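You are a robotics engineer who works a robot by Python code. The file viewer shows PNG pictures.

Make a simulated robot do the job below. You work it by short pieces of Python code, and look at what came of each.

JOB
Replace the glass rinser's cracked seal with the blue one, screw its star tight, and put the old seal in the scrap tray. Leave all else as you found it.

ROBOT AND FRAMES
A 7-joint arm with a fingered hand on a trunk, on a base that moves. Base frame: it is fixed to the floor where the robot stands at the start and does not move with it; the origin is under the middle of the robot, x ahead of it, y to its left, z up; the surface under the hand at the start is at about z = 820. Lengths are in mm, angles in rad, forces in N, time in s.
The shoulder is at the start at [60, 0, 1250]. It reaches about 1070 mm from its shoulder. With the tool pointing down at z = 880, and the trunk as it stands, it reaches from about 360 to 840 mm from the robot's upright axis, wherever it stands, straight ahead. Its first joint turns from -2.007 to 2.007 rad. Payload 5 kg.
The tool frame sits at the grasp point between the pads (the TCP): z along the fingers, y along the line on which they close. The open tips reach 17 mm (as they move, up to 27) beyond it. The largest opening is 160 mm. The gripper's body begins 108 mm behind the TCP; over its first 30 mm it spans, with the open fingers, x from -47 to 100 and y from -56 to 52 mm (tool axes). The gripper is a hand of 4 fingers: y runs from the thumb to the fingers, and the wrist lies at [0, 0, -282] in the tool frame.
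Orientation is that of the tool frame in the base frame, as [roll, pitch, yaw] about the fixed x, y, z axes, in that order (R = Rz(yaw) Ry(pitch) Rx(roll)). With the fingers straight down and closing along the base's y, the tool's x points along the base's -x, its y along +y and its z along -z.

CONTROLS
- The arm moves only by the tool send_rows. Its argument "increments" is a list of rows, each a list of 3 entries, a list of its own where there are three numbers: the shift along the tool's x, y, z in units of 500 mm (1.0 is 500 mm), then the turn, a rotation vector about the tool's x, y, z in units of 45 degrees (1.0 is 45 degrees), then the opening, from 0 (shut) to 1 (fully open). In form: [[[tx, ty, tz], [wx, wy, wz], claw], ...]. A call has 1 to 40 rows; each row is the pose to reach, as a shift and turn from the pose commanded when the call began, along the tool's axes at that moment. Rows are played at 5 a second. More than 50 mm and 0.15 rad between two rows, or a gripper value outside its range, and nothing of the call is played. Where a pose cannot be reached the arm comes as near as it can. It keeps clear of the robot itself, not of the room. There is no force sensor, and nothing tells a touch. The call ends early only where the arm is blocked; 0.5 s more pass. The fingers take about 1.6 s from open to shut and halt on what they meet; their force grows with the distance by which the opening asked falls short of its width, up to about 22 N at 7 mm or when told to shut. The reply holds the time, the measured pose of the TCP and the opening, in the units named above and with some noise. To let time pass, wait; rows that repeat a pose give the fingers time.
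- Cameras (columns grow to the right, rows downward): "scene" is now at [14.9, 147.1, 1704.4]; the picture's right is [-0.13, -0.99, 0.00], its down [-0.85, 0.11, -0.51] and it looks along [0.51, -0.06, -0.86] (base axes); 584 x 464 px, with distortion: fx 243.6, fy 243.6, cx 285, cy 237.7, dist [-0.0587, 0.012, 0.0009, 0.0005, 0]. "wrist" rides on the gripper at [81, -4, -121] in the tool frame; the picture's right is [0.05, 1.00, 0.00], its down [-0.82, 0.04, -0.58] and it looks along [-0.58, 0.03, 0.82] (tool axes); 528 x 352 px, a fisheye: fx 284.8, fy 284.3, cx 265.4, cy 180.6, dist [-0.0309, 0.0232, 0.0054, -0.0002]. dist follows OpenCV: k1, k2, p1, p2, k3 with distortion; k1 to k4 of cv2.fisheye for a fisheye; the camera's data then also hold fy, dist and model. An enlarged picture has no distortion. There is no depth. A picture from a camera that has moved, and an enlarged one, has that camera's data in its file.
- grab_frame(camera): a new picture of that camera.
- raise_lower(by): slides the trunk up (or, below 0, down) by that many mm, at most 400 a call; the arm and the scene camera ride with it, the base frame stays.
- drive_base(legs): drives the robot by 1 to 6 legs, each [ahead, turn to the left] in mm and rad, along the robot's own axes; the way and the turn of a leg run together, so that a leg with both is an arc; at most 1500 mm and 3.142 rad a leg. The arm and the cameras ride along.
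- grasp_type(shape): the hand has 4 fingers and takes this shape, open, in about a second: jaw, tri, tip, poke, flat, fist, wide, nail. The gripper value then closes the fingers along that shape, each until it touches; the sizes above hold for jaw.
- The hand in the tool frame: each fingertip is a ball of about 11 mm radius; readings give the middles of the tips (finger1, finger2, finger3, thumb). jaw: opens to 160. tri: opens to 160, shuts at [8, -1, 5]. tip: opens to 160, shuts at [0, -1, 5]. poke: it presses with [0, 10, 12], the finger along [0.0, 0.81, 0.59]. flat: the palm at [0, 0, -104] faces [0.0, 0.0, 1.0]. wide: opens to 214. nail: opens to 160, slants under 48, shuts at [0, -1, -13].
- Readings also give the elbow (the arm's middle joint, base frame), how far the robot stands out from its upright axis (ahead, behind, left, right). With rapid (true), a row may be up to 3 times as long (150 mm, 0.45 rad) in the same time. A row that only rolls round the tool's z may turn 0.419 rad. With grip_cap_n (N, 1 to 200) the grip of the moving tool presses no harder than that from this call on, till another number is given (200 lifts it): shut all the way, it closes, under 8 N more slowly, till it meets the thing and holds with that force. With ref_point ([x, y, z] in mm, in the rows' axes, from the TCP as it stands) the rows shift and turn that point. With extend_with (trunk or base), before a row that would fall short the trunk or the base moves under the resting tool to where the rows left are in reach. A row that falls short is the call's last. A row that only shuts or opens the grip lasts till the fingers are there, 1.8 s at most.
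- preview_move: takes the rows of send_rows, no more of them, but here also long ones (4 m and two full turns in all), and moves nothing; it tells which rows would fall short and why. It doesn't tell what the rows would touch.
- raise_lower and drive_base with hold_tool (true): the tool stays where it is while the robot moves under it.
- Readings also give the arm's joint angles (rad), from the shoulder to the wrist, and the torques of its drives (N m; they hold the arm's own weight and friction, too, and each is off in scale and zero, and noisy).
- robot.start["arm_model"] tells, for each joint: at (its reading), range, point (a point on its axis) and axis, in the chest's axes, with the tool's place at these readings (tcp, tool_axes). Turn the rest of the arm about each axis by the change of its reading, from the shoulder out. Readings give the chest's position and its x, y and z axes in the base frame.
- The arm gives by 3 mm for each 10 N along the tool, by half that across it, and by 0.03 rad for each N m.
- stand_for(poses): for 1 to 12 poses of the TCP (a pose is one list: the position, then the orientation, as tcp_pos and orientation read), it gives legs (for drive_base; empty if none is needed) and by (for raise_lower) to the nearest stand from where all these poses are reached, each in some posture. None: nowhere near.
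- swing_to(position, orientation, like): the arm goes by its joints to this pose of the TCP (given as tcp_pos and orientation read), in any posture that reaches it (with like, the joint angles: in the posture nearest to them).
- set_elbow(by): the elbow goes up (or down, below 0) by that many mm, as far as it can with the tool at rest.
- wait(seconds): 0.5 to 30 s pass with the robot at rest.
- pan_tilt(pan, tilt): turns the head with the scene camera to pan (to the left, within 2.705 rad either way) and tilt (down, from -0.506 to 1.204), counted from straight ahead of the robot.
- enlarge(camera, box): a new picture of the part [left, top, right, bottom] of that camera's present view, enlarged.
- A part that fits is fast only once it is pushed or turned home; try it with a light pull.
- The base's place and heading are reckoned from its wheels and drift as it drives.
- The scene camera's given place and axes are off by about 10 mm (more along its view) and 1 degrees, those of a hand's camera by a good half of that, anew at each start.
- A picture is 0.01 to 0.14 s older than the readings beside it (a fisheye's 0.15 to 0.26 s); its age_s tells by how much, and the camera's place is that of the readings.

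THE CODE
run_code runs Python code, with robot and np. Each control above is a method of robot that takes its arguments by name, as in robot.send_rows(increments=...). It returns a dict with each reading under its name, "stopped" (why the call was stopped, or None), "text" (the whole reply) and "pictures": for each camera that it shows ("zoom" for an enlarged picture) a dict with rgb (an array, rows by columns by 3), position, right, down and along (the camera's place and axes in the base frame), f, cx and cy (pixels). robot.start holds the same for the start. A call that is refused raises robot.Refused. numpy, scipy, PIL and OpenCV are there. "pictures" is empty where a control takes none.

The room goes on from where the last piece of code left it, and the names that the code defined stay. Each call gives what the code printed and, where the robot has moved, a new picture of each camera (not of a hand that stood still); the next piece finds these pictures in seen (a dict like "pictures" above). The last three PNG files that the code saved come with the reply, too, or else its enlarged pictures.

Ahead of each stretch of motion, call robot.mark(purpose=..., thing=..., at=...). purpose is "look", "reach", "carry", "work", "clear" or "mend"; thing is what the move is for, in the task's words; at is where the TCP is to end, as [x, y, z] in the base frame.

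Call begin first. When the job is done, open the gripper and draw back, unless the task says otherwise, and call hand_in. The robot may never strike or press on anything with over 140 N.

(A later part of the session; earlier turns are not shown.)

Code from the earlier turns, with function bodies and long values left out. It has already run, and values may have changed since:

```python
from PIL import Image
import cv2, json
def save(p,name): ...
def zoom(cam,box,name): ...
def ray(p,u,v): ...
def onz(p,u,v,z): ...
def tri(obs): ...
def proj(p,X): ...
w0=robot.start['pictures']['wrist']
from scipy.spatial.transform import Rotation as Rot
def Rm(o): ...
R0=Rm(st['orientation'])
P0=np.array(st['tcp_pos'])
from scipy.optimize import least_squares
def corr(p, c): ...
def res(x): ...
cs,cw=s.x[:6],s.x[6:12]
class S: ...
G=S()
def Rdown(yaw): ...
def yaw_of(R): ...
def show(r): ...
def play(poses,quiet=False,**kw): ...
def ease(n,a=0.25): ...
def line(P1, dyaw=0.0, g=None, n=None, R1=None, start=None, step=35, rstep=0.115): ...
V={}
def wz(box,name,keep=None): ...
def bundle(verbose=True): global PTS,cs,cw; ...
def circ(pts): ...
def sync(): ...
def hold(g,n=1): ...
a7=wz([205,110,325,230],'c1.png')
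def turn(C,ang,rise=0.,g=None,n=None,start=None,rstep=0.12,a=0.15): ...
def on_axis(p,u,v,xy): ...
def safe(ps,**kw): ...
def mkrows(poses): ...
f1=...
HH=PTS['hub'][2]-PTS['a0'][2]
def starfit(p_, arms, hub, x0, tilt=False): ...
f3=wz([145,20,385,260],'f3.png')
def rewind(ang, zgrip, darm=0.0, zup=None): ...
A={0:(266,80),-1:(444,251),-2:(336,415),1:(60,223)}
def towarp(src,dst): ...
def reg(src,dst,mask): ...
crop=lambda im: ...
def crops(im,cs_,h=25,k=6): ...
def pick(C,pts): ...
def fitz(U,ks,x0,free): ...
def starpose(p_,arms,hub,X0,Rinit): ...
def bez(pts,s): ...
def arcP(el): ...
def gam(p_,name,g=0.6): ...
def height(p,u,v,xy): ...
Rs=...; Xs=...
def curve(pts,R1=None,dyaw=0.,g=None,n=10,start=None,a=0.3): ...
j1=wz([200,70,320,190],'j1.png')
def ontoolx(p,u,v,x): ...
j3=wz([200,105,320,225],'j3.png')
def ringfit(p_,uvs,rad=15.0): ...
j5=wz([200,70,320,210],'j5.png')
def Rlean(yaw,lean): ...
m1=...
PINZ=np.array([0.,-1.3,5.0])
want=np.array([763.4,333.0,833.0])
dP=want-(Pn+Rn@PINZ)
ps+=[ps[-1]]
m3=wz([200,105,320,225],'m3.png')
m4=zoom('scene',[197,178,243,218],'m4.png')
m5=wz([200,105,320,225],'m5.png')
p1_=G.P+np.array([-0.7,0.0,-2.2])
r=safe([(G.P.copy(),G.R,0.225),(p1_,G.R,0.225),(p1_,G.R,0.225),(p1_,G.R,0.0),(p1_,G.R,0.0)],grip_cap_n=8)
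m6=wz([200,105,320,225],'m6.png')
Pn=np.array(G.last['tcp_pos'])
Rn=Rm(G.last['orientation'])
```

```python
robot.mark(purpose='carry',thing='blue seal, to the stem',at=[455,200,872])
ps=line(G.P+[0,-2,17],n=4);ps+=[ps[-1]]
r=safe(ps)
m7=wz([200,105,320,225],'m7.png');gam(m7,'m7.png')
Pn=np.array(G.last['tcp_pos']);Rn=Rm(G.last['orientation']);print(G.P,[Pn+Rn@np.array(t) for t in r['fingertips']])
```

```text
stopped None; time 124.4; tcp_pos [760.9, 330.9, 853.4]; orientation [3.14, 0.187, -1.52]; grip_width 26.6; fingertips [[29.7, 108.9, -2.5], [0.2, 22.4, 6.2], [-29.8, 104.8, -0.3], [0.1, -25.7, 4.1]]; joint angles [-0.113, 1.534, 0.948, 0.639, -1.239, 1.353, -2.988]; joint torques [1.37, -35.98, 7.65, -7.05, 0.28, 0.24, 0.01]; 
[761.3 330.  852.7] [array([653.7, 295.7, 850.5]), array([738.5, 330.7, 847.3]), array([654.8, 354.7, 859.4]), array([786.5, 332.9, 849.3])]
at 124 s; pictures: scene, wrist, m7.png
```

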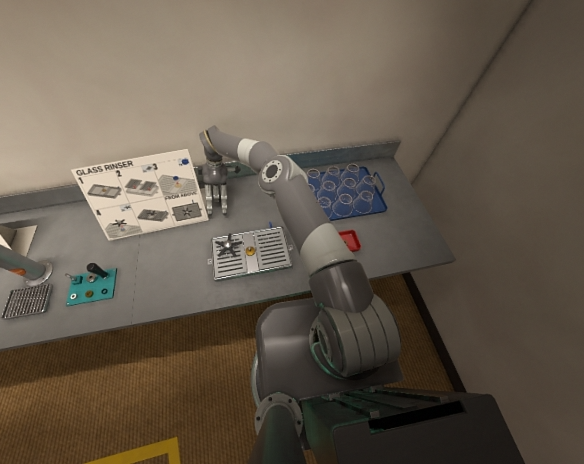

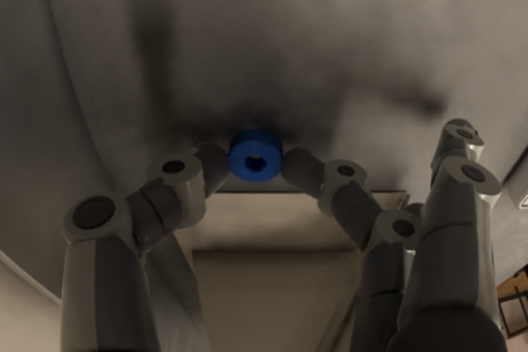

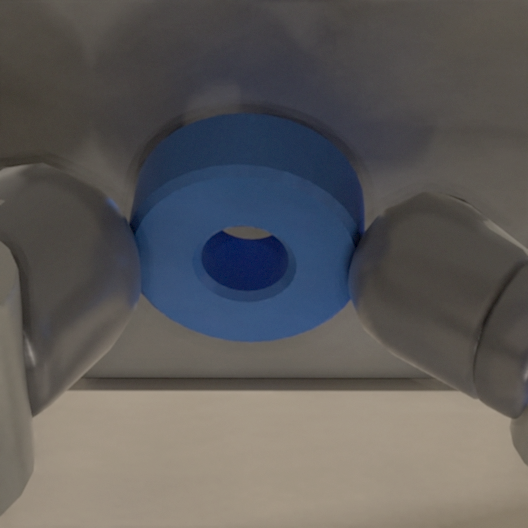

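```python
Xb,RT=ringfit(m7,[(130,254),(361,254),(246,165),(246,341)]);print(Xb,RT)
RT=np.array([1.2,-0.5,9.3])
AX=np.array([455.4,200.4])
hov=np.r_[AX,874.5+24+10.5]-G.R@RT
ps=curve([G.P+[-25,-25,62],hov+[90,35,20],hov],n=15,a=0.28);ps+=[ps[-1]]
for p_ in ps[::2]: print(p_[0])
r=safe(ps)
n1=wz([200,75,320,215],'n1.png');gam(n1,'n1.png')
n2=zoom('scene',[228,222,274,266],'n2.png');gam(n2,'n2.png')
```

```text
[762.  333.9 843.1] [-1.  -1.2 10.6]
[759.3 328.2 856.8]
[744.3 318.5 874.4]
[703.5 298.6 897.1]
[647.8 274.9 913.3]
[584.9 249.8 922.7]
[522.  225.5 925.2]
[473.6 207.  921.7]
[454.9 199.8 918.4]
stopped None; time 127.8; tcp_pos [454.5, 201.0, 919.6]; orientation [3.139, 0.189, -1.52]; grip_width 25.7; fingertips [[30.1, 108.0, -1.8], [0.2, 22.4, 6.2], [-29.8, 106.8, -1.0], [0.1, -25.7, 4.1]]; joint angles [0.536, 0.951, 1.037, 2.192, -1.361, 0.752, -2.093]; joint torques [1.17, -19.65, 10.88, -4.18, 0.23, -0.07, -0.08];
at 128 s; pictures: scene, wrist, n1.png, n2.png
```

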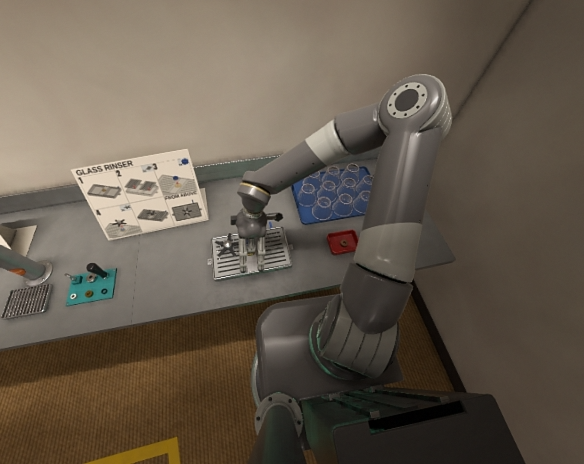

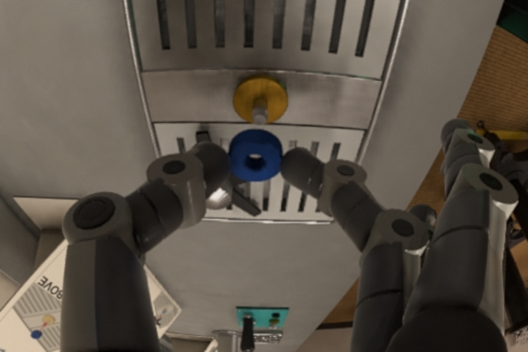

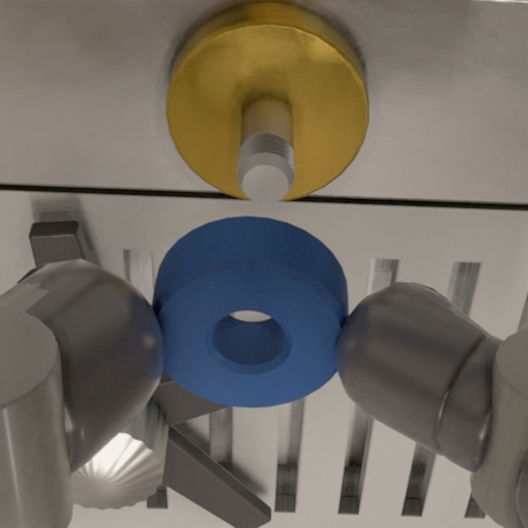

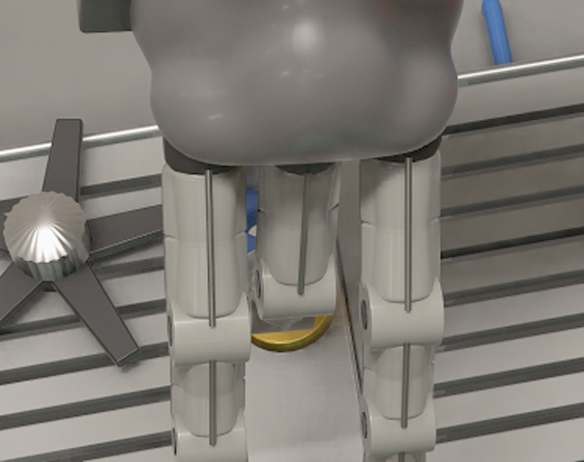

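```python
from scipy.ndimage import map_coordinates, gaussian_filter
def projN(p,X):
    v=np.asarray(X,float)-p['position'];z=v@p['along'];return np.c_[p['cx']+p['f']*(v@p['right'])/z,p['cy']+p['f']*(v@p['down'])/z]
def edgefit(p_,model,x0,free,chan,name=None,rng=(7,4,3),prior=None):
    # model(x)-> list of (Nx3 curve, sign); chan: scalar image; sign>0: value falls outward(left normal)
    p=corr(p_,cw) if 'cam' not in p_ else p_
    x=np.array(x0,float);img=gaussian_filter(chan,0.8)
    for R_ in rng:
        obs=[]
        for C,ctr,sg in model(x):
            uv=projN(p,C);t=np.gradient(uv,axis=0);n=np.c_[t[:,1],-t[:,0]];n/=np.linalg.norm(n,axis=1)[:,None]
            n*=np.sign(((uv-projN(p,[ctr]))*n).sum(1))[:,None]
            s=np.arange(-R_,R_+.01,0.1);q=uv[:,None]+n[:,None]*s[None,:,None]
            v=map_coordinates(img,[q[...,1],q[...,0]],order=3,mode='nearest');gr=-np.gradient(v,axis=1)*sg if sg else np.abs(np.gradient(v,axis=1))
            k=gr.argmax(1);obs.append((q[np.arange(len(uv)),k],n))
        def f(y):
            z=x.copy();z[free]=y
            r=np.concatenate([((projN(p,C)-o)*n).sum(1) for (C,_,_),(o,n) in zip(model(z),obs)])
            return np.r_[r,prior(z)] if prior else r
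        s_=least_squares(f,x[free],loss='soft_l1',f_scale=0.5);x[free]=s_.x
    if name:
        im=(255*(p_['rgb']/255.)**0.6).astype(np.uint8);im=cv2.resize(im,None,fx=2,fy=2,interpolation=cv2.INTER_CUBIC)
        for C,_,_ in model(x):
            for u in projN(p,C): cv2.circle(im,(int(round(2*u[0]+.5)),int(round(2*u[1]+.5))),1,(255,0,0),-1)
        Image.fromarray(im).save(name)
    return x,np.sqrt(np.mean(s_.fun**2))
def arc(c,Rr,rad,h,az,a0,a1,n=30):
    t=az+np.radians(np.linspace(a0,a1,n));return c+np.c_[rad*np.cos(t),rad*np.sin(t),np.full(n,h)]@Rr.T
def ringmodel(az,near=70,far=52):
    def m(x):  # x: top centre(3), tilt(2), R, H
        c=x[:3];Rr=Rot.from_rotvec([x[3],x[4],0]).as_matrix();Rd,H=x[5],x[6];ch=0.8
        return [(arc(c,Rr,Rd,-H+ch,az,-near,near),c+Rr@[0,0,-H],1),(arc(c,Rr,Rd,-ch,az,180-far,180+far),c,1)]
    return m
def blue(p_): 
    a_=p_['rgb'].astype(float);return (a_[...,2]-a_[...,0])
def camaz(p_,c): d_=p_['position']-c;return np.arctan2(d_[1],d_[0])
res_={}
for nm,p_,c0,fa in(('m1',m1,[763.4,333,831.4],85),('m3',m3,[762,333,831],85)):
    x,e=edgefit(p_,ringmodel(camaz(p_,np.array(c0)),85,fa),np.r_[c0,0,0,15,11.5],[0,1,2,6],blue(p_),nm+'f.png',rng=(12,6,3));print(nm,x.round(2).tolist(),e);res_[nm]=x
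```

```text
m1 [763.51, 332.97, 831.44, 0.0, 0.0, 15.0, 11.39] 0.2742680129445409
m3 [761.97, 332.82, 831.39, 0.0, 0.0, 15.0, 11.56] 0.2684785411203811
at 128 s; pictures: m1f.png, m3f.png
```

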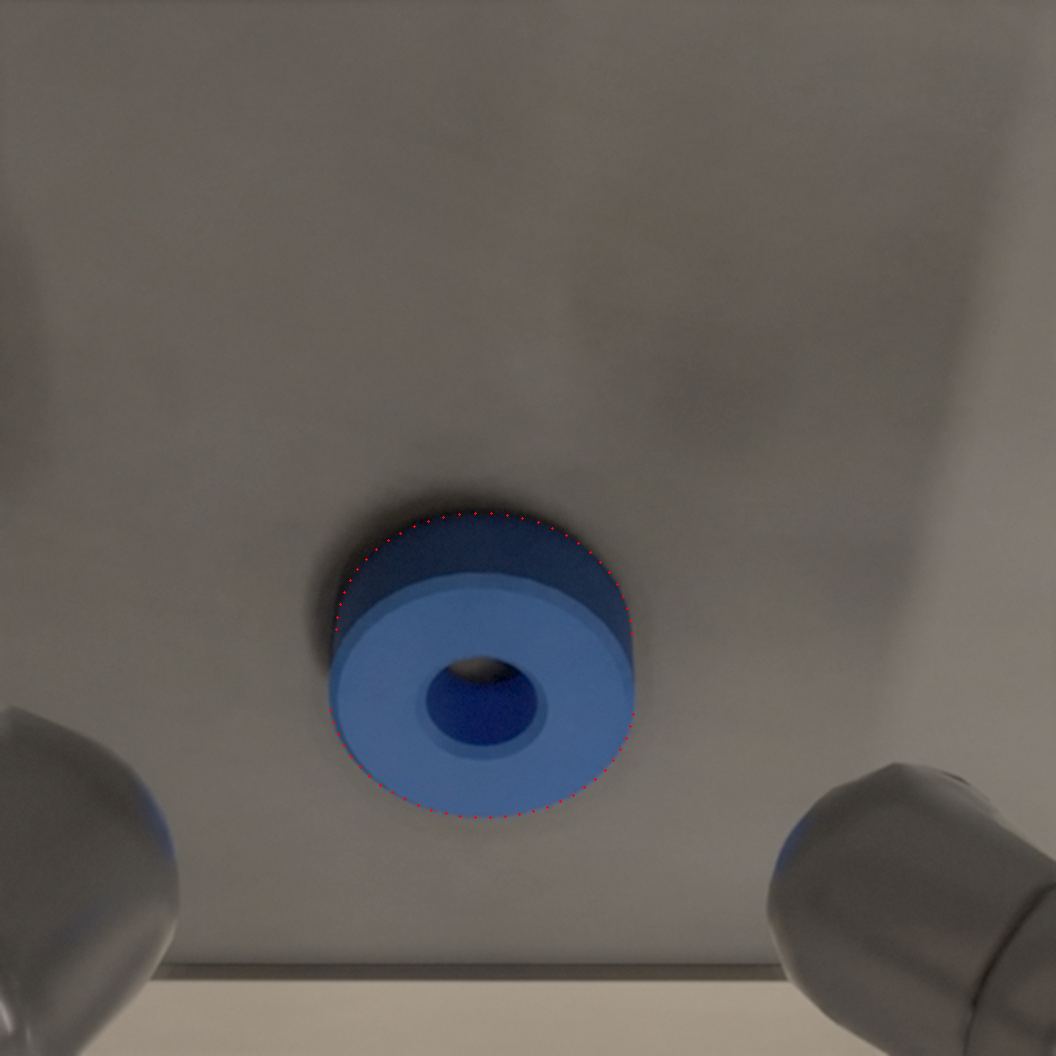

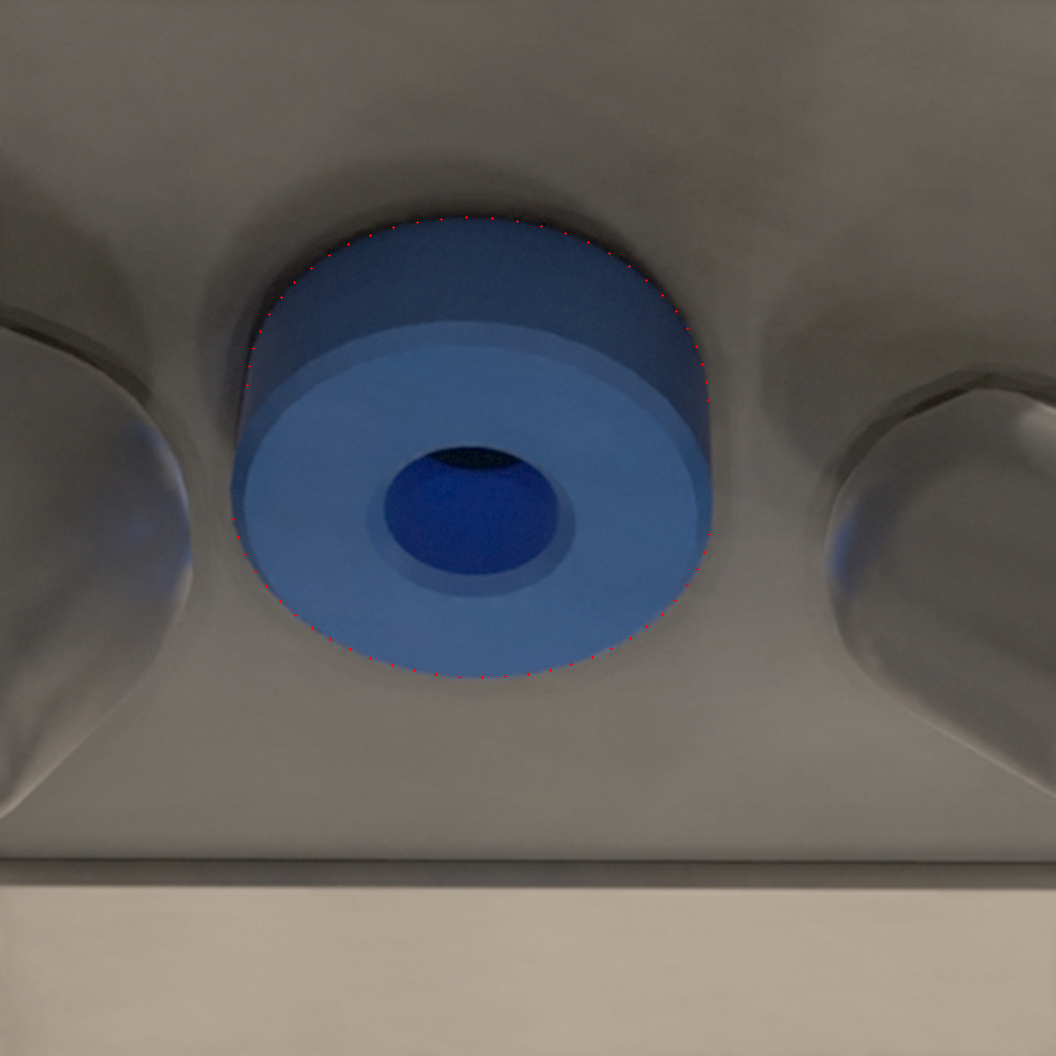

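```python
def tool(r,X): return Rm(r['orientation']).T@(np.array(X)-np.array(r['tcp_pos']))
def yel(p_):
    a_=p_['rgb'].astype(float);return (a_[...,0]+a_[...,1])/2-a_[...,2]
def gray(p_): return p_['rgb'].astype(float).mean(2)
n3=wz([215,120,295,190],'n3.png')
for nm,p_,r_ in(('m7',m7,G.log[-2]),('n1',n1,G.log[-1]),('n3',n3,G.log[-1])):
    c0=np.array(r_['tcp_pos'])+Rm(r_['orientation'])@[0.5,-1,9]
    for fr in([0,1,2],[0,1,2,3,4]):
        x,e=edgefit(p_,ringmodel(camaz(p_,c0),75,55),np.r_[c0,0,0,15,11.5],fr,blue(p_),None,rng=(20,12,6,3));print(nm,x[:3].round(2).tolist(),np.degrees(x[3:5]),round(e,2),tool(r_,x[:3]))
RING=x.copy()
def flmodel(az,segs):
    def m(x):
        return [(arc(x[:3],np.eye(3),x[3],0,az,a0,a1,20),x[:3],1) for a0,a1 in segs]
    return m
for nm,p_,segs in(('n1',n1,[(85,150),(-150,-85)]),('j5',j5,[(80,115),(-115,-80)]),('j1',j1,[(75,110),(-110,-75)]),('j3',j3,[(75,105),(-105,-75)])):
    for z in (851,853):
        c0=np.array([455.4,200.4,z])
        x,e=edgefit(p_,flmodel(camaz(p_,c0),segs),np.r_[c0,18.8],[0,1,3],yel(p_),nm+'f.png' if nm=='n1' else None,rng=(14,6,3));print(nm,x.round(2).tolist(),round(e,2))
pn=corr(n1,cw)
for z in (873,874.5,876): print(onz(pn,266,183,z))
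for z in (851,853): print(onz(pn,267,24,z),circ([onz(pn,*uv,z) for uv in[(167,105),(368,108),(267,24),(235,195),(303,196)]]))
```

```text
m7 [761.99, 331.38, 846.56] [0. 0.] 0.52 [ 0.9 -1.1  6.8]
m7 [762.23, 331.4, 846.54] [-0.1  1.7] 0.2 [ 0.9 -1.4  6.8]
n1 [455.68, 199.86, 911.55] [0. 0.] 0.26 [ 2.7 -1.1  7.7]
n1 [455.76, 199.96, 911.38] [0.3 0.6] 0.19 [ 2.6 -1.2  7.9]
n3 [455.65, 199.54, 911.93] [0. 0.] 0.45 [ 2.9 -1.1  7.2]
n3 [455.76, 199.59, 911.84] [0.1 0.8] 0.28 [ 2.9 -1.2  7.3]
n1 [454.25, 197.67, 851.0, 19.05] 0.23
n1 [454.3, 196.5, 853.0, 18.83] 0.23
j5 [455.64, 203.26, 851.0, 19.26] 0.18
j5 [455.62, 202.31, 853.0, 19.04] 0.18
j1 [456.22, 199.63, 851.0, 19.09] 0.23
j1 [456.2, 198.66, 853.0, 18.85] 0.24
j3 [455.06, 201.53, 851.0, 19.35] 0.31
j3 [455.05, 200.33, 853.0, 19.07] 0.3
[454.  197.8 873. ]
[454.  196.7 874.5]
[454.1 195.7 876. ]
[455.7 179.6 851. ] (array([454. , 198.1]), np.float64(18.820924322582236))
[455.7 178.7 853. ] (array([454.1, 197. ]), np.float64(18.600967799934942))
at 128 s; pictures: n3.png, n1f.png
```

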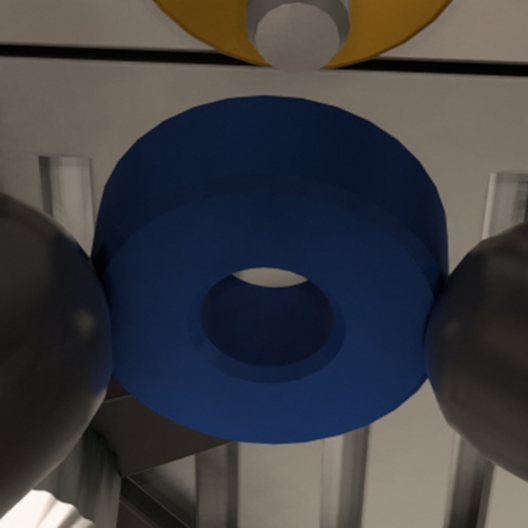

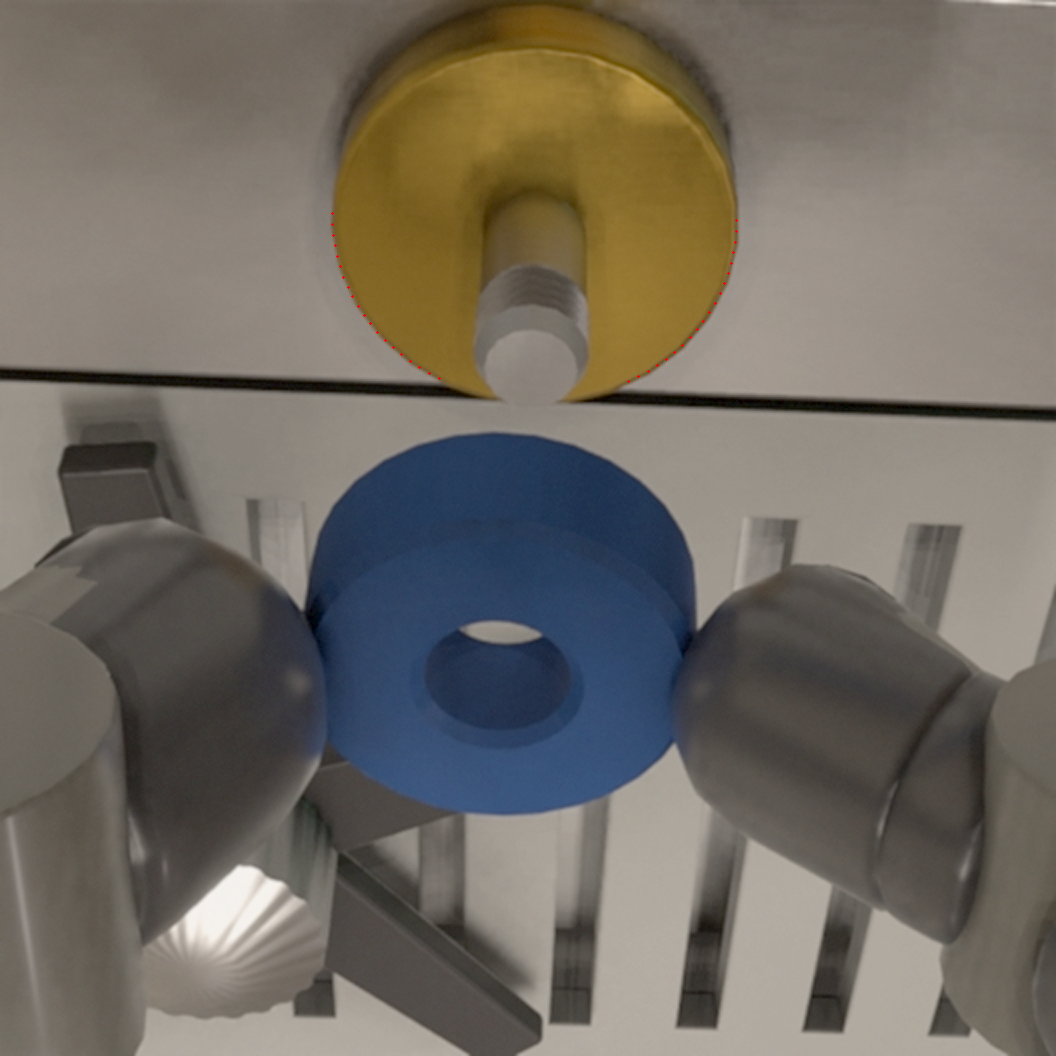

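```python
d_=np.array([-1.55,-2.0,-23.2])
ps=curve([G.P+d_*[1,1,0.5],G.P+d_],n=4);ps+=[ps[-1]]
r=safe(ps)
def measure(tag,segs):
    p_=wz([205,85,315,195],tag+'.png');r_=G.last
    c0=np.array(r_['tcp_pos'])+Rm(r_['orientation'])@[3,-1,7.7]
    x,e=edgefit(p_,ringmodel(camaz(p_,c0),75,55),np.r_[c0,0,0,15,11.5],[0,1,2,3,4],blue(p_),None,rng=(20,12,6,3));print('ring',x[:3].round(2).tolist(),np.degrees(x[3:5]),round(e,2),tool(r_,x[:3]))
    c0=np.array([454.3,197.4,851.5])
    f,e=edgefit(p_,flmodel(camaz(p_,c0),segs),np.r_[c0,19.0],[0,1,2],yel(p_),tag+'f.png',rng=(20,10,4));print('flange',f.round(2).tolist(),round(e,2))
    return p_,x,f
o1,xr,xf=measure('o1',[(72,108),(-108,-72)])
```

```text
stopped None; time 129.1; tcp_pos [453.7, 198.8, 896.4]; orientation [3.137, 0.189, -1.52]; grip_width 25.7; fingertips [[30.1, 108.0, -1.8], [0.2, 22.4, 6.2], [-29.8, 106.8, -1.0], [0.1, -25.7, 4.1]]; joint angles [0.508, 0.995, 0.986, 2.185, -1.428, 0.723, -2.04]; joint torques [0.7, -21.14, 9.81, -3.5, -0.01, -0.19, 0.07]; 
ring [455.2, 199.21, 888.55] [0.4 1.3] 0.24 [ 1.1 -1.6  7.8]
flange [455.06, 199.65, 852.0, 19.0] 0.25
at 129 s; pictures: scene, wrist, o1.png, o1f.png
```

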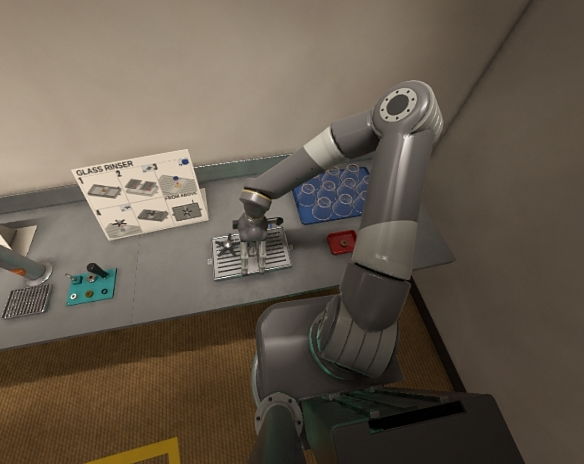

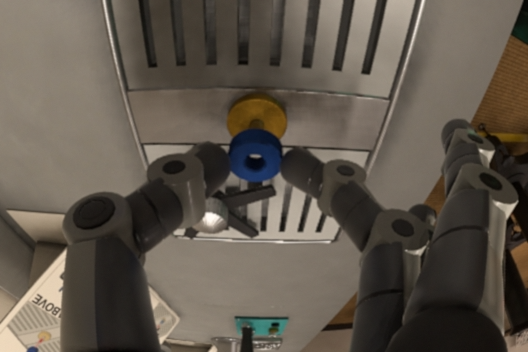

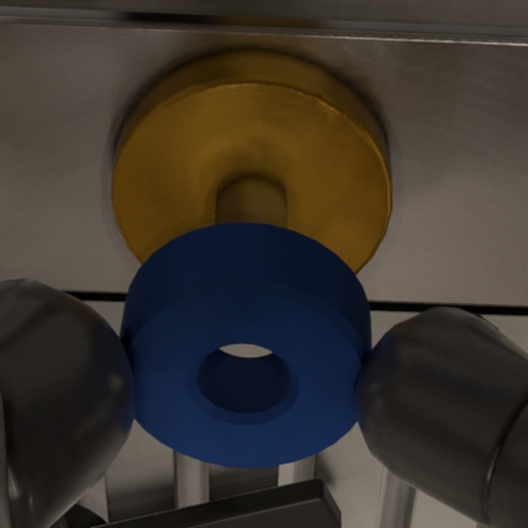

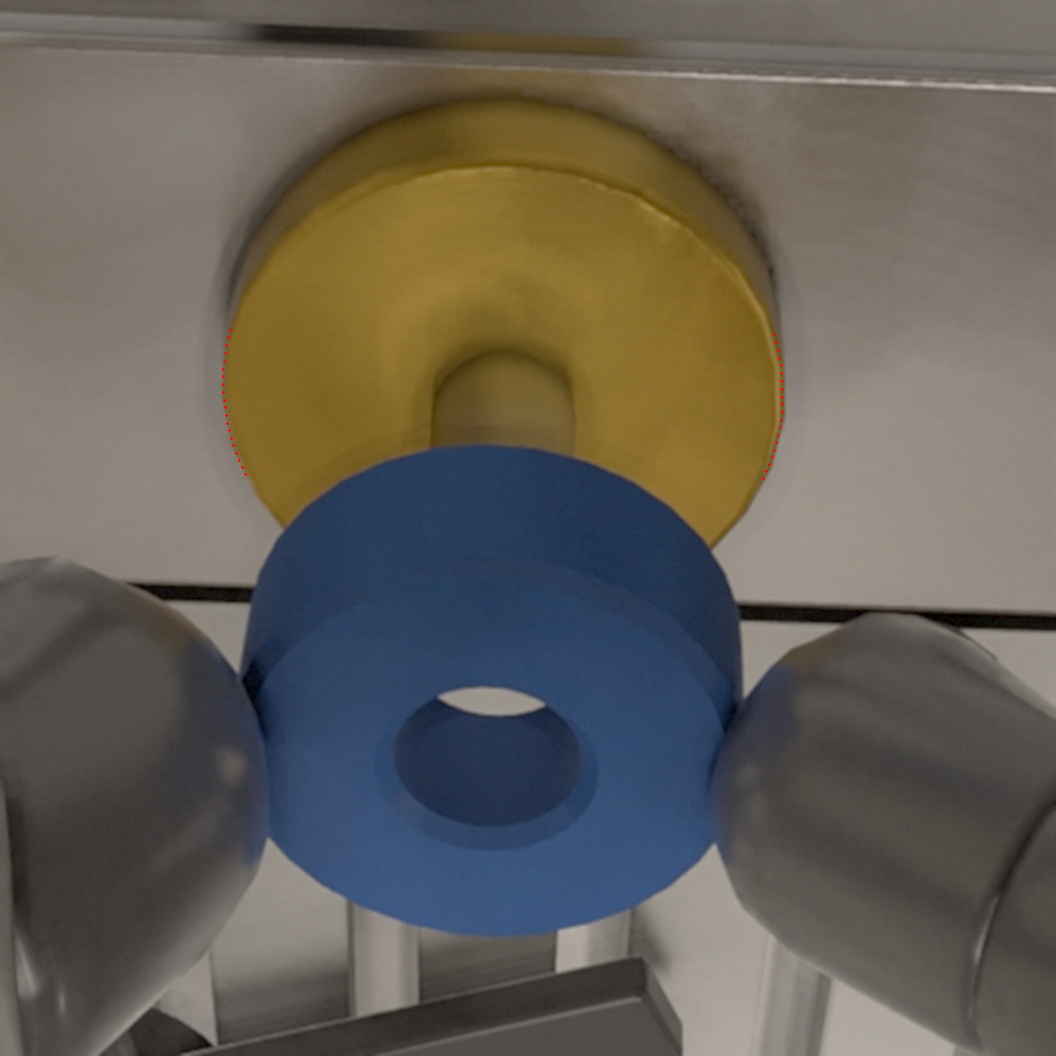

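```python
robot.mark(purpose='carry',thing='blue seal, down the stem onto its seat',at=[454,199,871])
ps=line(G.P+[-0.1,0.4,-11],n=5)
r=safe(ps)
o2=wz([205,95,315,205],'o2.png');gam(o2,'o2.png');print(G.P)
```

```text
stopped None; time 130.4; tcp_pos [453.1, 198.2, 885.1]; orientation [3.137, 0.189, -1.52]; grip_width 25.8; fingertips [[30.1, 108.0, -1.8], [0.2, 22.4, 6.2], [-29.8, 106.8, -1.0], [0.1, -25.7, 4.1]]; joint angles [0.489, 1.009, 0.96, 2.18, -1.454, 0.703, -2.014]; joint torques [1.09, -20.64, 9.92, -3.23, 0.12, -0.23, 0.15]; 
[453.3 198.2 884.2]
at 130 s; pictures: scene, wrist, o2.png
```

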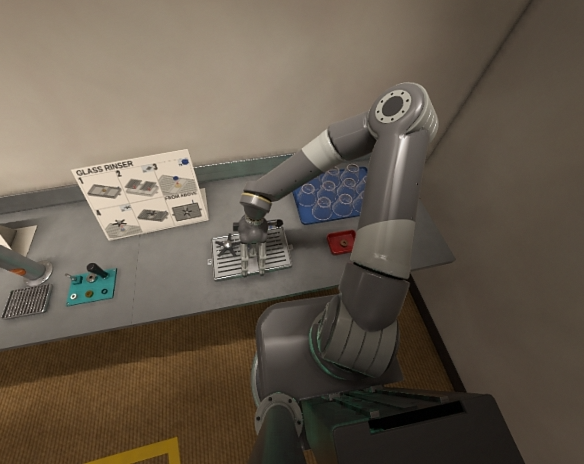

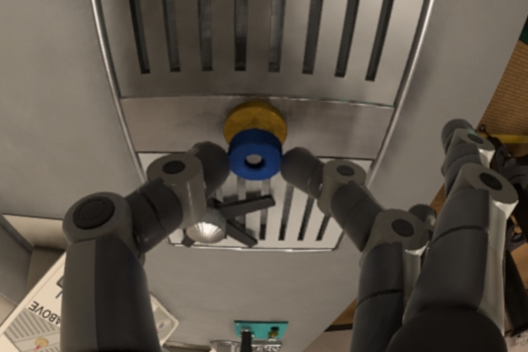

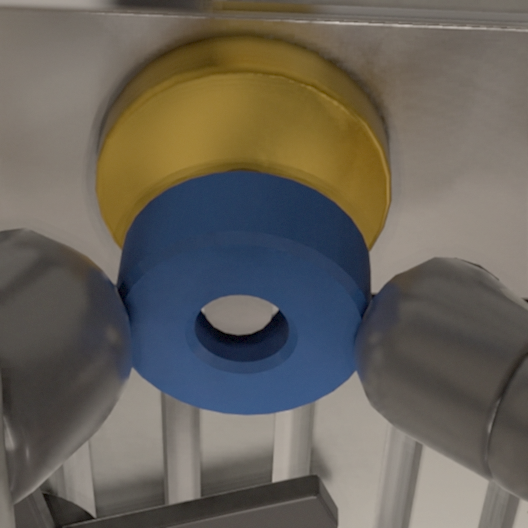

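```python
ps=line(G.P+[0,0.2,-16.0],n=6);ps+=[ps[-1]]
r=safe(ps)
o3=wz([205,105,315,215],'o3.png');gam(o3,'o3.png');print(G.P)
```

```text
stopped None; time 132.3; tcp_pos [454.3, 199.4, 871.3]; orientation [3.14, 0.191, -1.518]; grip_width 26.3; fingertips [[30.0, 98.7, 0.9], [0.2, 22.4, 6.2], [-30.0, 99.0, 3.2], [-0.3, -24.6, 2.0]]; joint angles [0.466, 1.028, 0.925, 2.171, -1.485, 0.679, -1.983]; joint torques [0.25, -19.77, 8.12, -2.36, 0.1, 0.13, 0.19]; 
[453.3 198.4 868.2]
at 132 s; pictures: scene, wrist, o3.png
```

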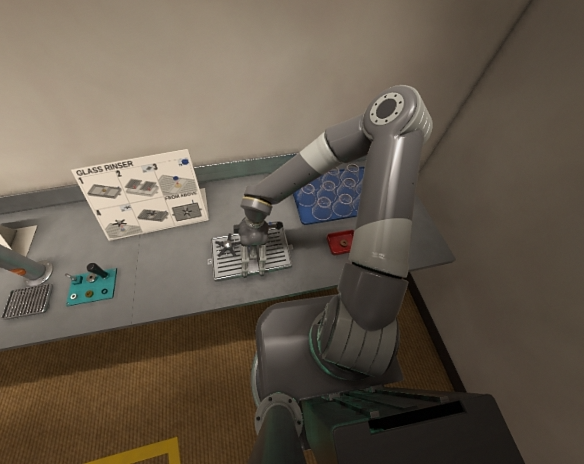

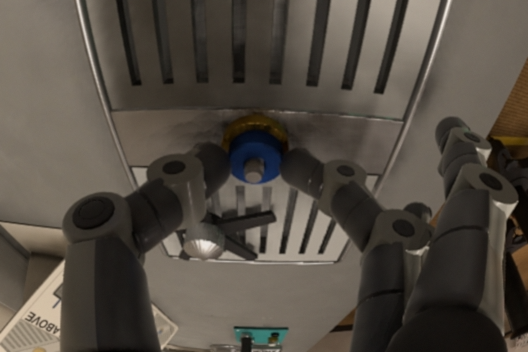

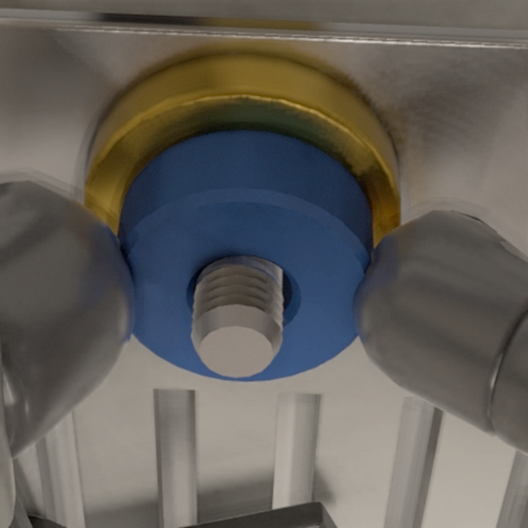

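```python
robot.mark(purpose='clear',thing='blue seal on its seat',at=[456,205,895])
r=safe([(G.P+[0,0,1.5],G.R,0.18),(G.P+[0,0,2.5],G.R,0.26),(G.P+[0,0,2.5],G.R,0.27)],quiet=True)
robot.mark(purpose='reach',thing='star on the left grate',at=[487,283,877])
yawS=np.radians(-62.5);Rs_=Rdown(yawS)
PIN=np.array([0.,-1.3,0])
hov=np.array([487.2,283.2,903])-Rs_@PIN
ps=curve([G.P+[0,-3,50],hov+[-8,-25,25],hov],R1=Rs_,g=0.28,n=10);ps+=[ps[-1]]
r=safe(ps)
u1=wz([145,20,385,260],'u1.png');gam(u1,'u1.png')
u2=zoom('scene',[228,228,274,266],'u2.png');gam(u2,'u2.png')
```

```text
stopped None; time 136.7; tcp_pos [485.7, 283.0, 904.6]; orientation [-3.141, -0.001, -1.087]; grip_width 46.0; fingertips [[29.7, 122.0, -12.7], [0.0, 33.1, 5.3], [-29.9, 125.3, -15.4], [0.4, -34.5, 3.4]]; joint angles [0.152, 1.03, 0.949, 1.908, -1.414, 1.023, -2.477]; joint torques [0.13, -24.14, 10.43, -5.33, 0.05, 0.23, 0.09];
at 137 s; pictures: scene, wrist, u1.png, u2.png
```

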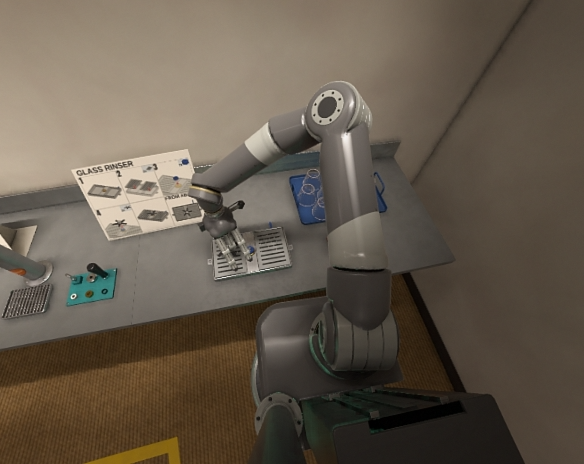

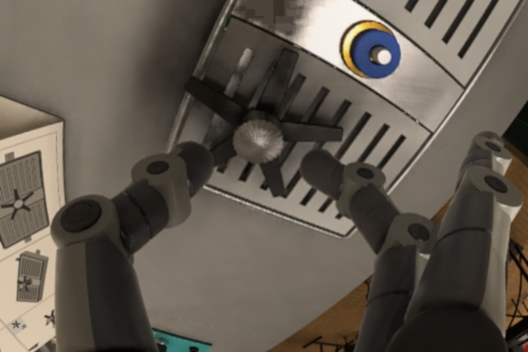

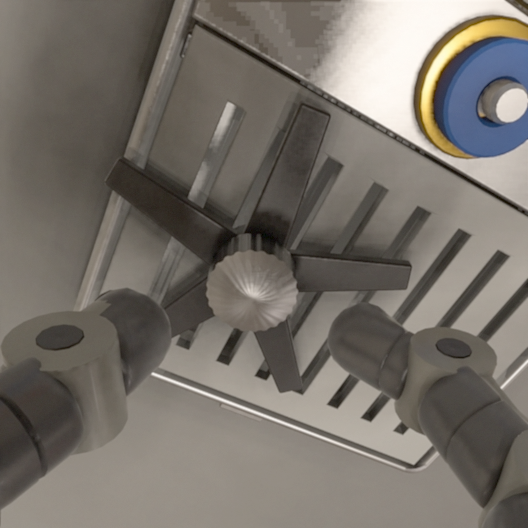

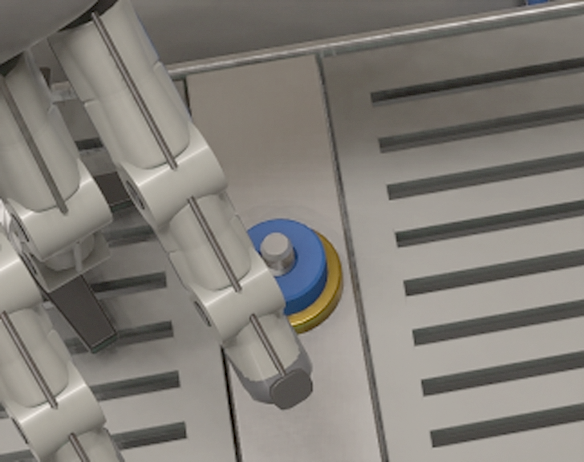

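```python
ms=[];Ms=[]
for r_ in G.log:
    p_=r_.get('pictures',{}).get('wrist')
    if p_ is None: continue
    Rr=Rm(r_['orientation']);ms.append(Rr.T@(np.array(p_['position'])-r_['tcp_pos']));Ms.append(Rr.T@np.array([p_['right'],p_['down'],p_['along']]).T)
print(len(ms),np.mean(ms,0).round(2).tolist() if ms else None,np.std(ms,0).round(2).tolist() if ms else None)
MP=np.mean(ms,0);MR=Rot.from_matrix(np.array(Ms)).mean().as_matrix()
print(np.degrees((Rot.from_matrix(np.array(Ms))*Rot.from_matrix(MR).inv()).as_rotvec()).std(0).round(3).tolist())
def inframe(p_,P,R):
    q=dict(p_);q['position']=np.array(P)+R@MP;q['right'],q['down'],q['along']=(R@MR).T;return q
def cur(p_,r_=None):
    r_=r_ or G.last;return inframe(p_,r_['tcp_pos'],Rm(r_['orientation']))
uc=cur(u1)
A={0:(316,108),-1:(410,276),-2:(291,391),1:(115,172)}
f_=starfit(uc,A,(252,291),[487,283,856,-1.4]);print(f_,tool(G.last,f_[0]+[0,0,HH]))
Xs,Rs,e=starpose(uc,A,(252,291),[487,283,856],Rot.from_euler('z',-1.4).as_matrix());print(Xs,Rs[:,2].round(3).tolist(),e,tool(G.last,Xs+HH*Rs[:,2]))
u3=wz([335,15,415,90],'u3.png');gam(u3,'u3.png')
u3c=cur(u3);c0=np.array([455,200,863.5])
x,e=edgefit(u3c,ringmodel(camaz(u3c,c0),80,80),np.r_[c0,0,0,15,11.5],[0,1,2],blue(u3),None,rng=(25,12,6,3));print('ring',x.round(2).tolist(),e)
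c0=np.array([x[0],x[1],851.5])
f,e=edgefit(u3c,flmodel(camaz(u3c,c0),[(72,100),(-100,-72)]),np.r_[c0,19.0],[0,1,2],yel(u3),None,rng=(20,10,4));print('flange',f.round(2).tolist(),e)
```

```text
0 None None
numpy/_core/fromnumeric.py:3860: RuntimeWarning: Mean of empty slice.
  return _methods._mean(a, axis=axis, dtype=dtype,
numpy/_core/_methods.py:144: RuntimeWarning: invalid value encountered in scalar divide
  ret = ret.dtype.type(ret / rcount)
Traceback (most recent call last):
  File "code69", line 7, in <module>
    MP=np.mean(ms,0);MR=Rot.from_matrix(np.array(Ms)).mean().as_matrix()
                        ~~~~~~~~~~~~~~~^^^^^^^^^^^^^^
ValueError: Expected `matrix` to have shape (3, 3) or (N, 3, 3), got (0,)
at 137 s; pictures: none, as the robot has not moved
```

```python
MP0=R0.T@(np.array(w0['position'])-P0);MR0=R0.T@np.array([w0['right'],w0['down'],w0['along']]).T
ms=[];Ms=[];seenpos=set()
for nm,p_ in V.items():
    key=tuple(np.round(p_['position'],1))
    if key in seenpos: continue
    seenpos.add(key)
    ds=[np.linalg.norm(np.array(r_['tcp_pos'])+Rm(r_['orientation'])@MP0-p_['position']) for r_ in G.log]
    r_=G.log[int(np.argmin(ds))];Rr=Rm(r_['orientation'])
    ms.append(Rr.T@(np.array(p_['position'])-r_['tcp_pos']));Ms.append(Rr.T@np.array([p_['right'],p_['down'],p_['along']]).T)
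print(len(ms),np.mean(ms,0).round(2).tolist(),np.std(ms,0).round(2).tolist())
MP=np.mean(ms,0);MR=Rot.from_matrix(np.array(Ms)).mean().as_matrix()
print(np.degrees((Rot.from_matrix(np.array(Ms))*Rot.from_matrix(MR).inv()).as_rotvec()).std(0).round(3).tolist())
def inframe(p_,P,R):
    q=dict(p_);q['position']=np.array(P)+R@MP;q['right'],q['down'],q['along']=(R@MR).T;return q
def cur(p_,r_=None):
    r_=r_ or G.last;return inframe(p_,r_['tcp_pos'],Rm(r_['orientation']))
uc=cur(u1)
A={0:(316,108),-1:(410,276),-2:(291,391),1:(115,172)}
f_=starfit(uc,A,(252,291),[487,283,856,-1.4]);print(f_,tool(G.last,f_[0]+[0,0,HH]))
Xs,Rs,e=starpose(uc,A,(252,291),[487,283,856],Rot.from_euler('z',-1.4).as_matrix());print(Xs,Rs[:,2].round(3).tolist(),e,tool(G.last,Xs+HH*Rs[:,2]))
u3=wz([335,15,415,90],'u3.png');gam(u3,'u3.png')
u3c=cur(u3);c0=np.array([455,200,863.5])
x,e=edgefit(u3c,ringmodel(camaz(u3c,c0),80,80),np.r_[c0,0,0,15,11.5],[0,1,2],blue(u3),None,rng=(25,12,6,3));print('ring',x.round(2).tolist(),e)
c0=np.array([x[0],x[1],851.5])
f,e=edgefit(u3c,flmodel(camaz(u3c,c0),[(72,100),(-100,-72)]),np.r_[c0,19.0],[0,1,2],yel(u3),None,rng=(20,10,4));print('flange',f.round(2).tolist(),e)
```

```text
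42 [81.56, -3.77, -120.64] [1.12, 1.07, 0.63]
[0.154, 0.083, 0.168]
(array([486., 283., 857.]), array([-80.]), np.float64(0.8795643966881402)) [ 0.2 -0.3 33.3]
[486.  283.  856.8] [0.005, -0.007, 1.0] 0.838235821807787 [ 0.2 -0.3 33.5]
ring [454.82, 199.81, 867.78, 0.0, 0.0, 15.0, 11.5] 2.202199639630781
flange [451.67, 198.73, 847.44, 19.0] 1.5029789744184738
at 137 s; pictures: u3.png
```

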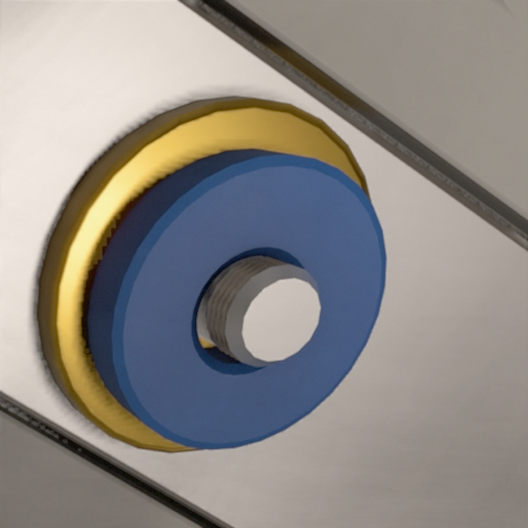

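```python
pu=corr(u3c,cw)
top=[(385,262),(290,155),(114,340),(215,448),(150,215),(345,365),(365,190),(140,415)]
for z in (862,863.5,865):
    c_,r_=circ([onz(pu,*uv,z) for uv in top]);print(z,c_,round(r_,2),'stem',height(pu,281,320,c_))
for z in (850,851.5,853):
    print('fl',z,circ([onz(pu,*uv,z) for uv in [(57,320),(75,395),(150,448),(100,190),(180,120),(270,104),(340,150)]]),'ringbottom',circ([onz(pu,*uv,z+0.8) for uv in [(87,310),(100,375),(112,232),(170,172),(230,151)]]))
pi_=corr(j3,cw)
c_,r_=circ([onz(pi_,*uv,865) for uv in [(131,280),(373,280),(252,177),(252,382)]]);print(r_,height(pi_,249,334,c_))
```

```text
862 [453.1 199.2] 15.34 stem [453.1 199.  872.6]
863.5 [453.7 199.3] 15.2 stem [453.8 199.2 874. ]
865 [454.4 199.4] 15.06 stem [454.4 199.3 875.4]
fl 850 (array([453.1, 198.9]), np.float64(18.930824773601685)) ringbottom (array([453.1, 199.4]), np.float64(14.96219289165075))
fl 851.5 (array([453.7, 199.1]), np.float64(18.768727606124042)) ringbottom (array([453.6, 199.5]), np.float64(14.833489798520887))
fl 853 (array([454.3, 199.2]), np.float64(18.606630438658208)) ringbottom (array([454.2, 199.6]), np.float64(14.704786705394218))
15.021097744301297 [454.9 200.5 875.3]
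at 137 s; pictures: none, as the robot has not moved
```

```python
tgt=G.P+G.R@np.array([0.1,1.0,27.0])
ps=line(tgt,g=0.24,n=5);ps+=[ps[-1]]
r=safe(ps);print(G.P)
u4=wz([145,20,385,260],'u4.png');gam(u4,'u4.png')
u5=wz([200,105,320,225],'u5.png');gam(u5,'u5.png')
```

```text
stopped None; time 138.1; tcp_pos [483.9, 281.4, 878.2]; orientation [-3.141, -0.001, -1.087]; grip_width 38.7; fingertips [[30.8, 124.8, -15.4], [0.2, 30.2, 5.9], [-29.8, 124.0, -13.8], [0.2, -32.1, 3.3]]; joint angles [0.134, 1.075, 0.916, 1.902, -1.459, 0.991, -2.436]; joint torques [-0.01, -24.08, 9.96, -5.09, -0.01, 0.02, 0.14]; 
[485.2 282.  876. ]
at 138 s; pictures: scene, wrist, u4.png, u5.png
```

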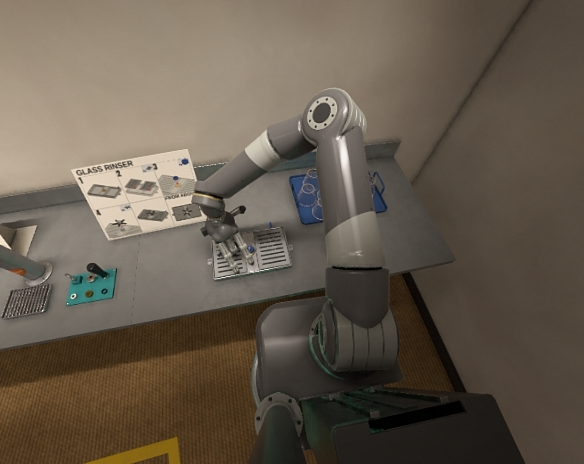

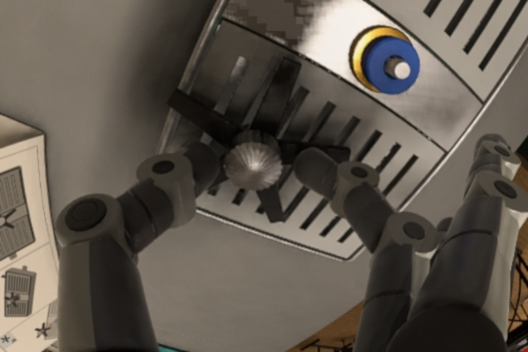

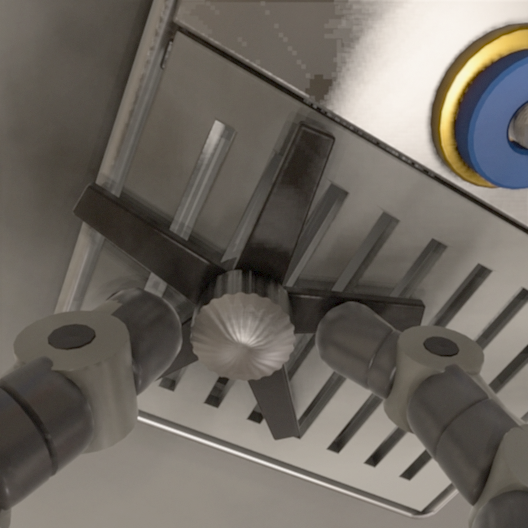

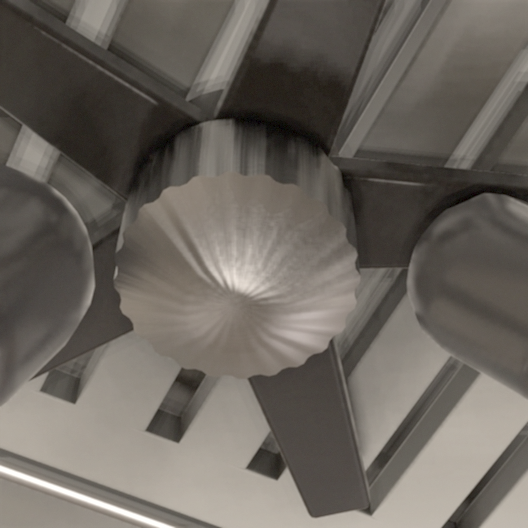

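```python
uc=cur(u4)
A={0:(317,132),-2:(287,437),1:(84,201)}
f_=starfit(uc,A,(243,337),[487,283,856,-1.4]);print(f_,tool(G.last,f_[0]+[0,0,HH]))
pu=corr(cur(u5),cw)
for z in (870,871,872,873):
    c_,r_=circ([onz(pu,*uv,z) for uv in [(114,276),(360,276),(237,173),(237,379)]]);print(z,round(r_,2),tool(G.last,np.r_[c_,z]))
pu=corr(cur(a7,G.log[2]),cw)
print(G.log[2]['tcp_pos'])
for z in (887,889,891):
    c_,r_=circ([onz(pu,*uv,z) for uv in [(104,247),(354,247),(229,142),(229,352)]]);print(z,round(r_,2),tool(G.log[2],np.r_[c_,z]))
```

```text
(array([485.7, 283.5, 857.4]), array([-80.5]), np.float64(0.6191691525090419)) [-1.1 -2.6  6.5]
870 15.59 [-3.4 -2.7  8.2]
871 15.47 [-2.7 -2.7  7.2]
872 15.35 [-2.1 -2.7  6.2]
873 15.22 [-1.4 -2.6  5.2]
[455.7, 201.5, 894.6]
887 15.65 [-2.  -0.8  7.6]
889 15.4 [-0.7 -0.8  5.6]
891 15.16 [ 0.5 -0.8  3.6]
at 138 s; pictures: none, as the robot has not moved
```

```python
pu=corr(cur(u5),cw)
for z in (871,873):
    nr=onz(pu,240,174,z);print(z-height(pu,238,119,nr[:2])[2])
for nm,p_,A,hub,r_ in(('u4',u4,{0:(317,132),-2:(287,437),1:(84,201)},(243,337),G.last),('u1',u1,{0:(316,108),-1:(410,276),-2:(291,391),1:(115,172)},(252,291),G.log[-2])):
    f_=starfit(cur(p_,r_),A,None,[487,283,856,-1.4]);print(nm,f_,tool(r_,f_[0]))
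    X=height(corr(cur(p_,r_),cw),*hub,f_[0][:2]);print(X-f_[0])
A={0:(262,79),-1:(453,245),-2:(351,414),2:(158,411),1:(64,237)}
f_=starfit(f3,A,None,[455,201,876,-1.03]);print(f_,height(corr(f3,cw),257,323,f_[0][:2])-f_[0])
A={0:(279,71),-1:(442,233),-2:(341,390),2:(162,380),1:(84,207)}
f_=starfit(f1,A,None,[455,201,876,-1.03]);print(f_,height(corr(f1,cw),261,296,f_[0][:2])-f_[0])
print(tool(G.last,onz(corr(cur(u4),cw),243,337,872)),tool(G.last,onz(pu,237,280,872)))
```

```text
15.070641956778331
14.83475838070899
u4 (array([485.7, 283.5, 857.1]), array([-80.5]), np.float64(0.4441111774600479)) [-1.1 -2.5 21.1]
[ 0.   0.  15.2]
u1 (array([486. , 282.9, 856.8]), array([-80.]), np.float64(0.8359546167333364)) [ 0.1 -0.2 47.8]
[ 0.3  0.2 15.2]
(array([454.3, 200.4, 877.7]), array([-58.]), np.float64(0.9854769850408336)) [-0.  -0.  15.2]
(array([453.1, 200.6, 877.2]), array([-61.5]), np.float64(0.6462430835128844)) [ 0.1  0.  15.5]
[-1.2 -2.6  6.2] [-1.8 -2.7  6.2]
at 138 s; pictures: none, as the robot has not moved
```

```python
HH=15.2
p1_=G.P+G.R@np.array([-1.25,-1.1,0.7])
r=safe([(p1_,G.R,0.22),(p1_,G.R,0.22),(p1_,G.R,0.0),(p1_,G.R,0.0)],grip_cap_n=12);print(G.P)
u6=wz([145,20,385,260],'u6.png');gam(u6,'u6.png')
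u7=wz([200,105,320,225],'u7.png');gam(u7,'u7.png')
```

```text
stopped None; time 139.9; tcp_pos [485.2, 283.7, 876.9]; orientation [-3.141, -0.001, -1.087]; grip_width 29.5; fingertips [[30.0, 102.0, 1.9], [-0.3, 20.5, 4.9], [-29.5, 101.9, 2.4], [-0.3, -25.1, 2.8]]; joint angles [0.129, 1.077, 0.915, 1.897, -1.459, 0.993, -2.436]; joint torques [0.96, -24.69, 11.19, -5.11, 0.1, 0.13, 0.14]; 
[485.6 283.7 875.3]
at 140 s; pictures: scene, wrist, u6.png, u7.png
```

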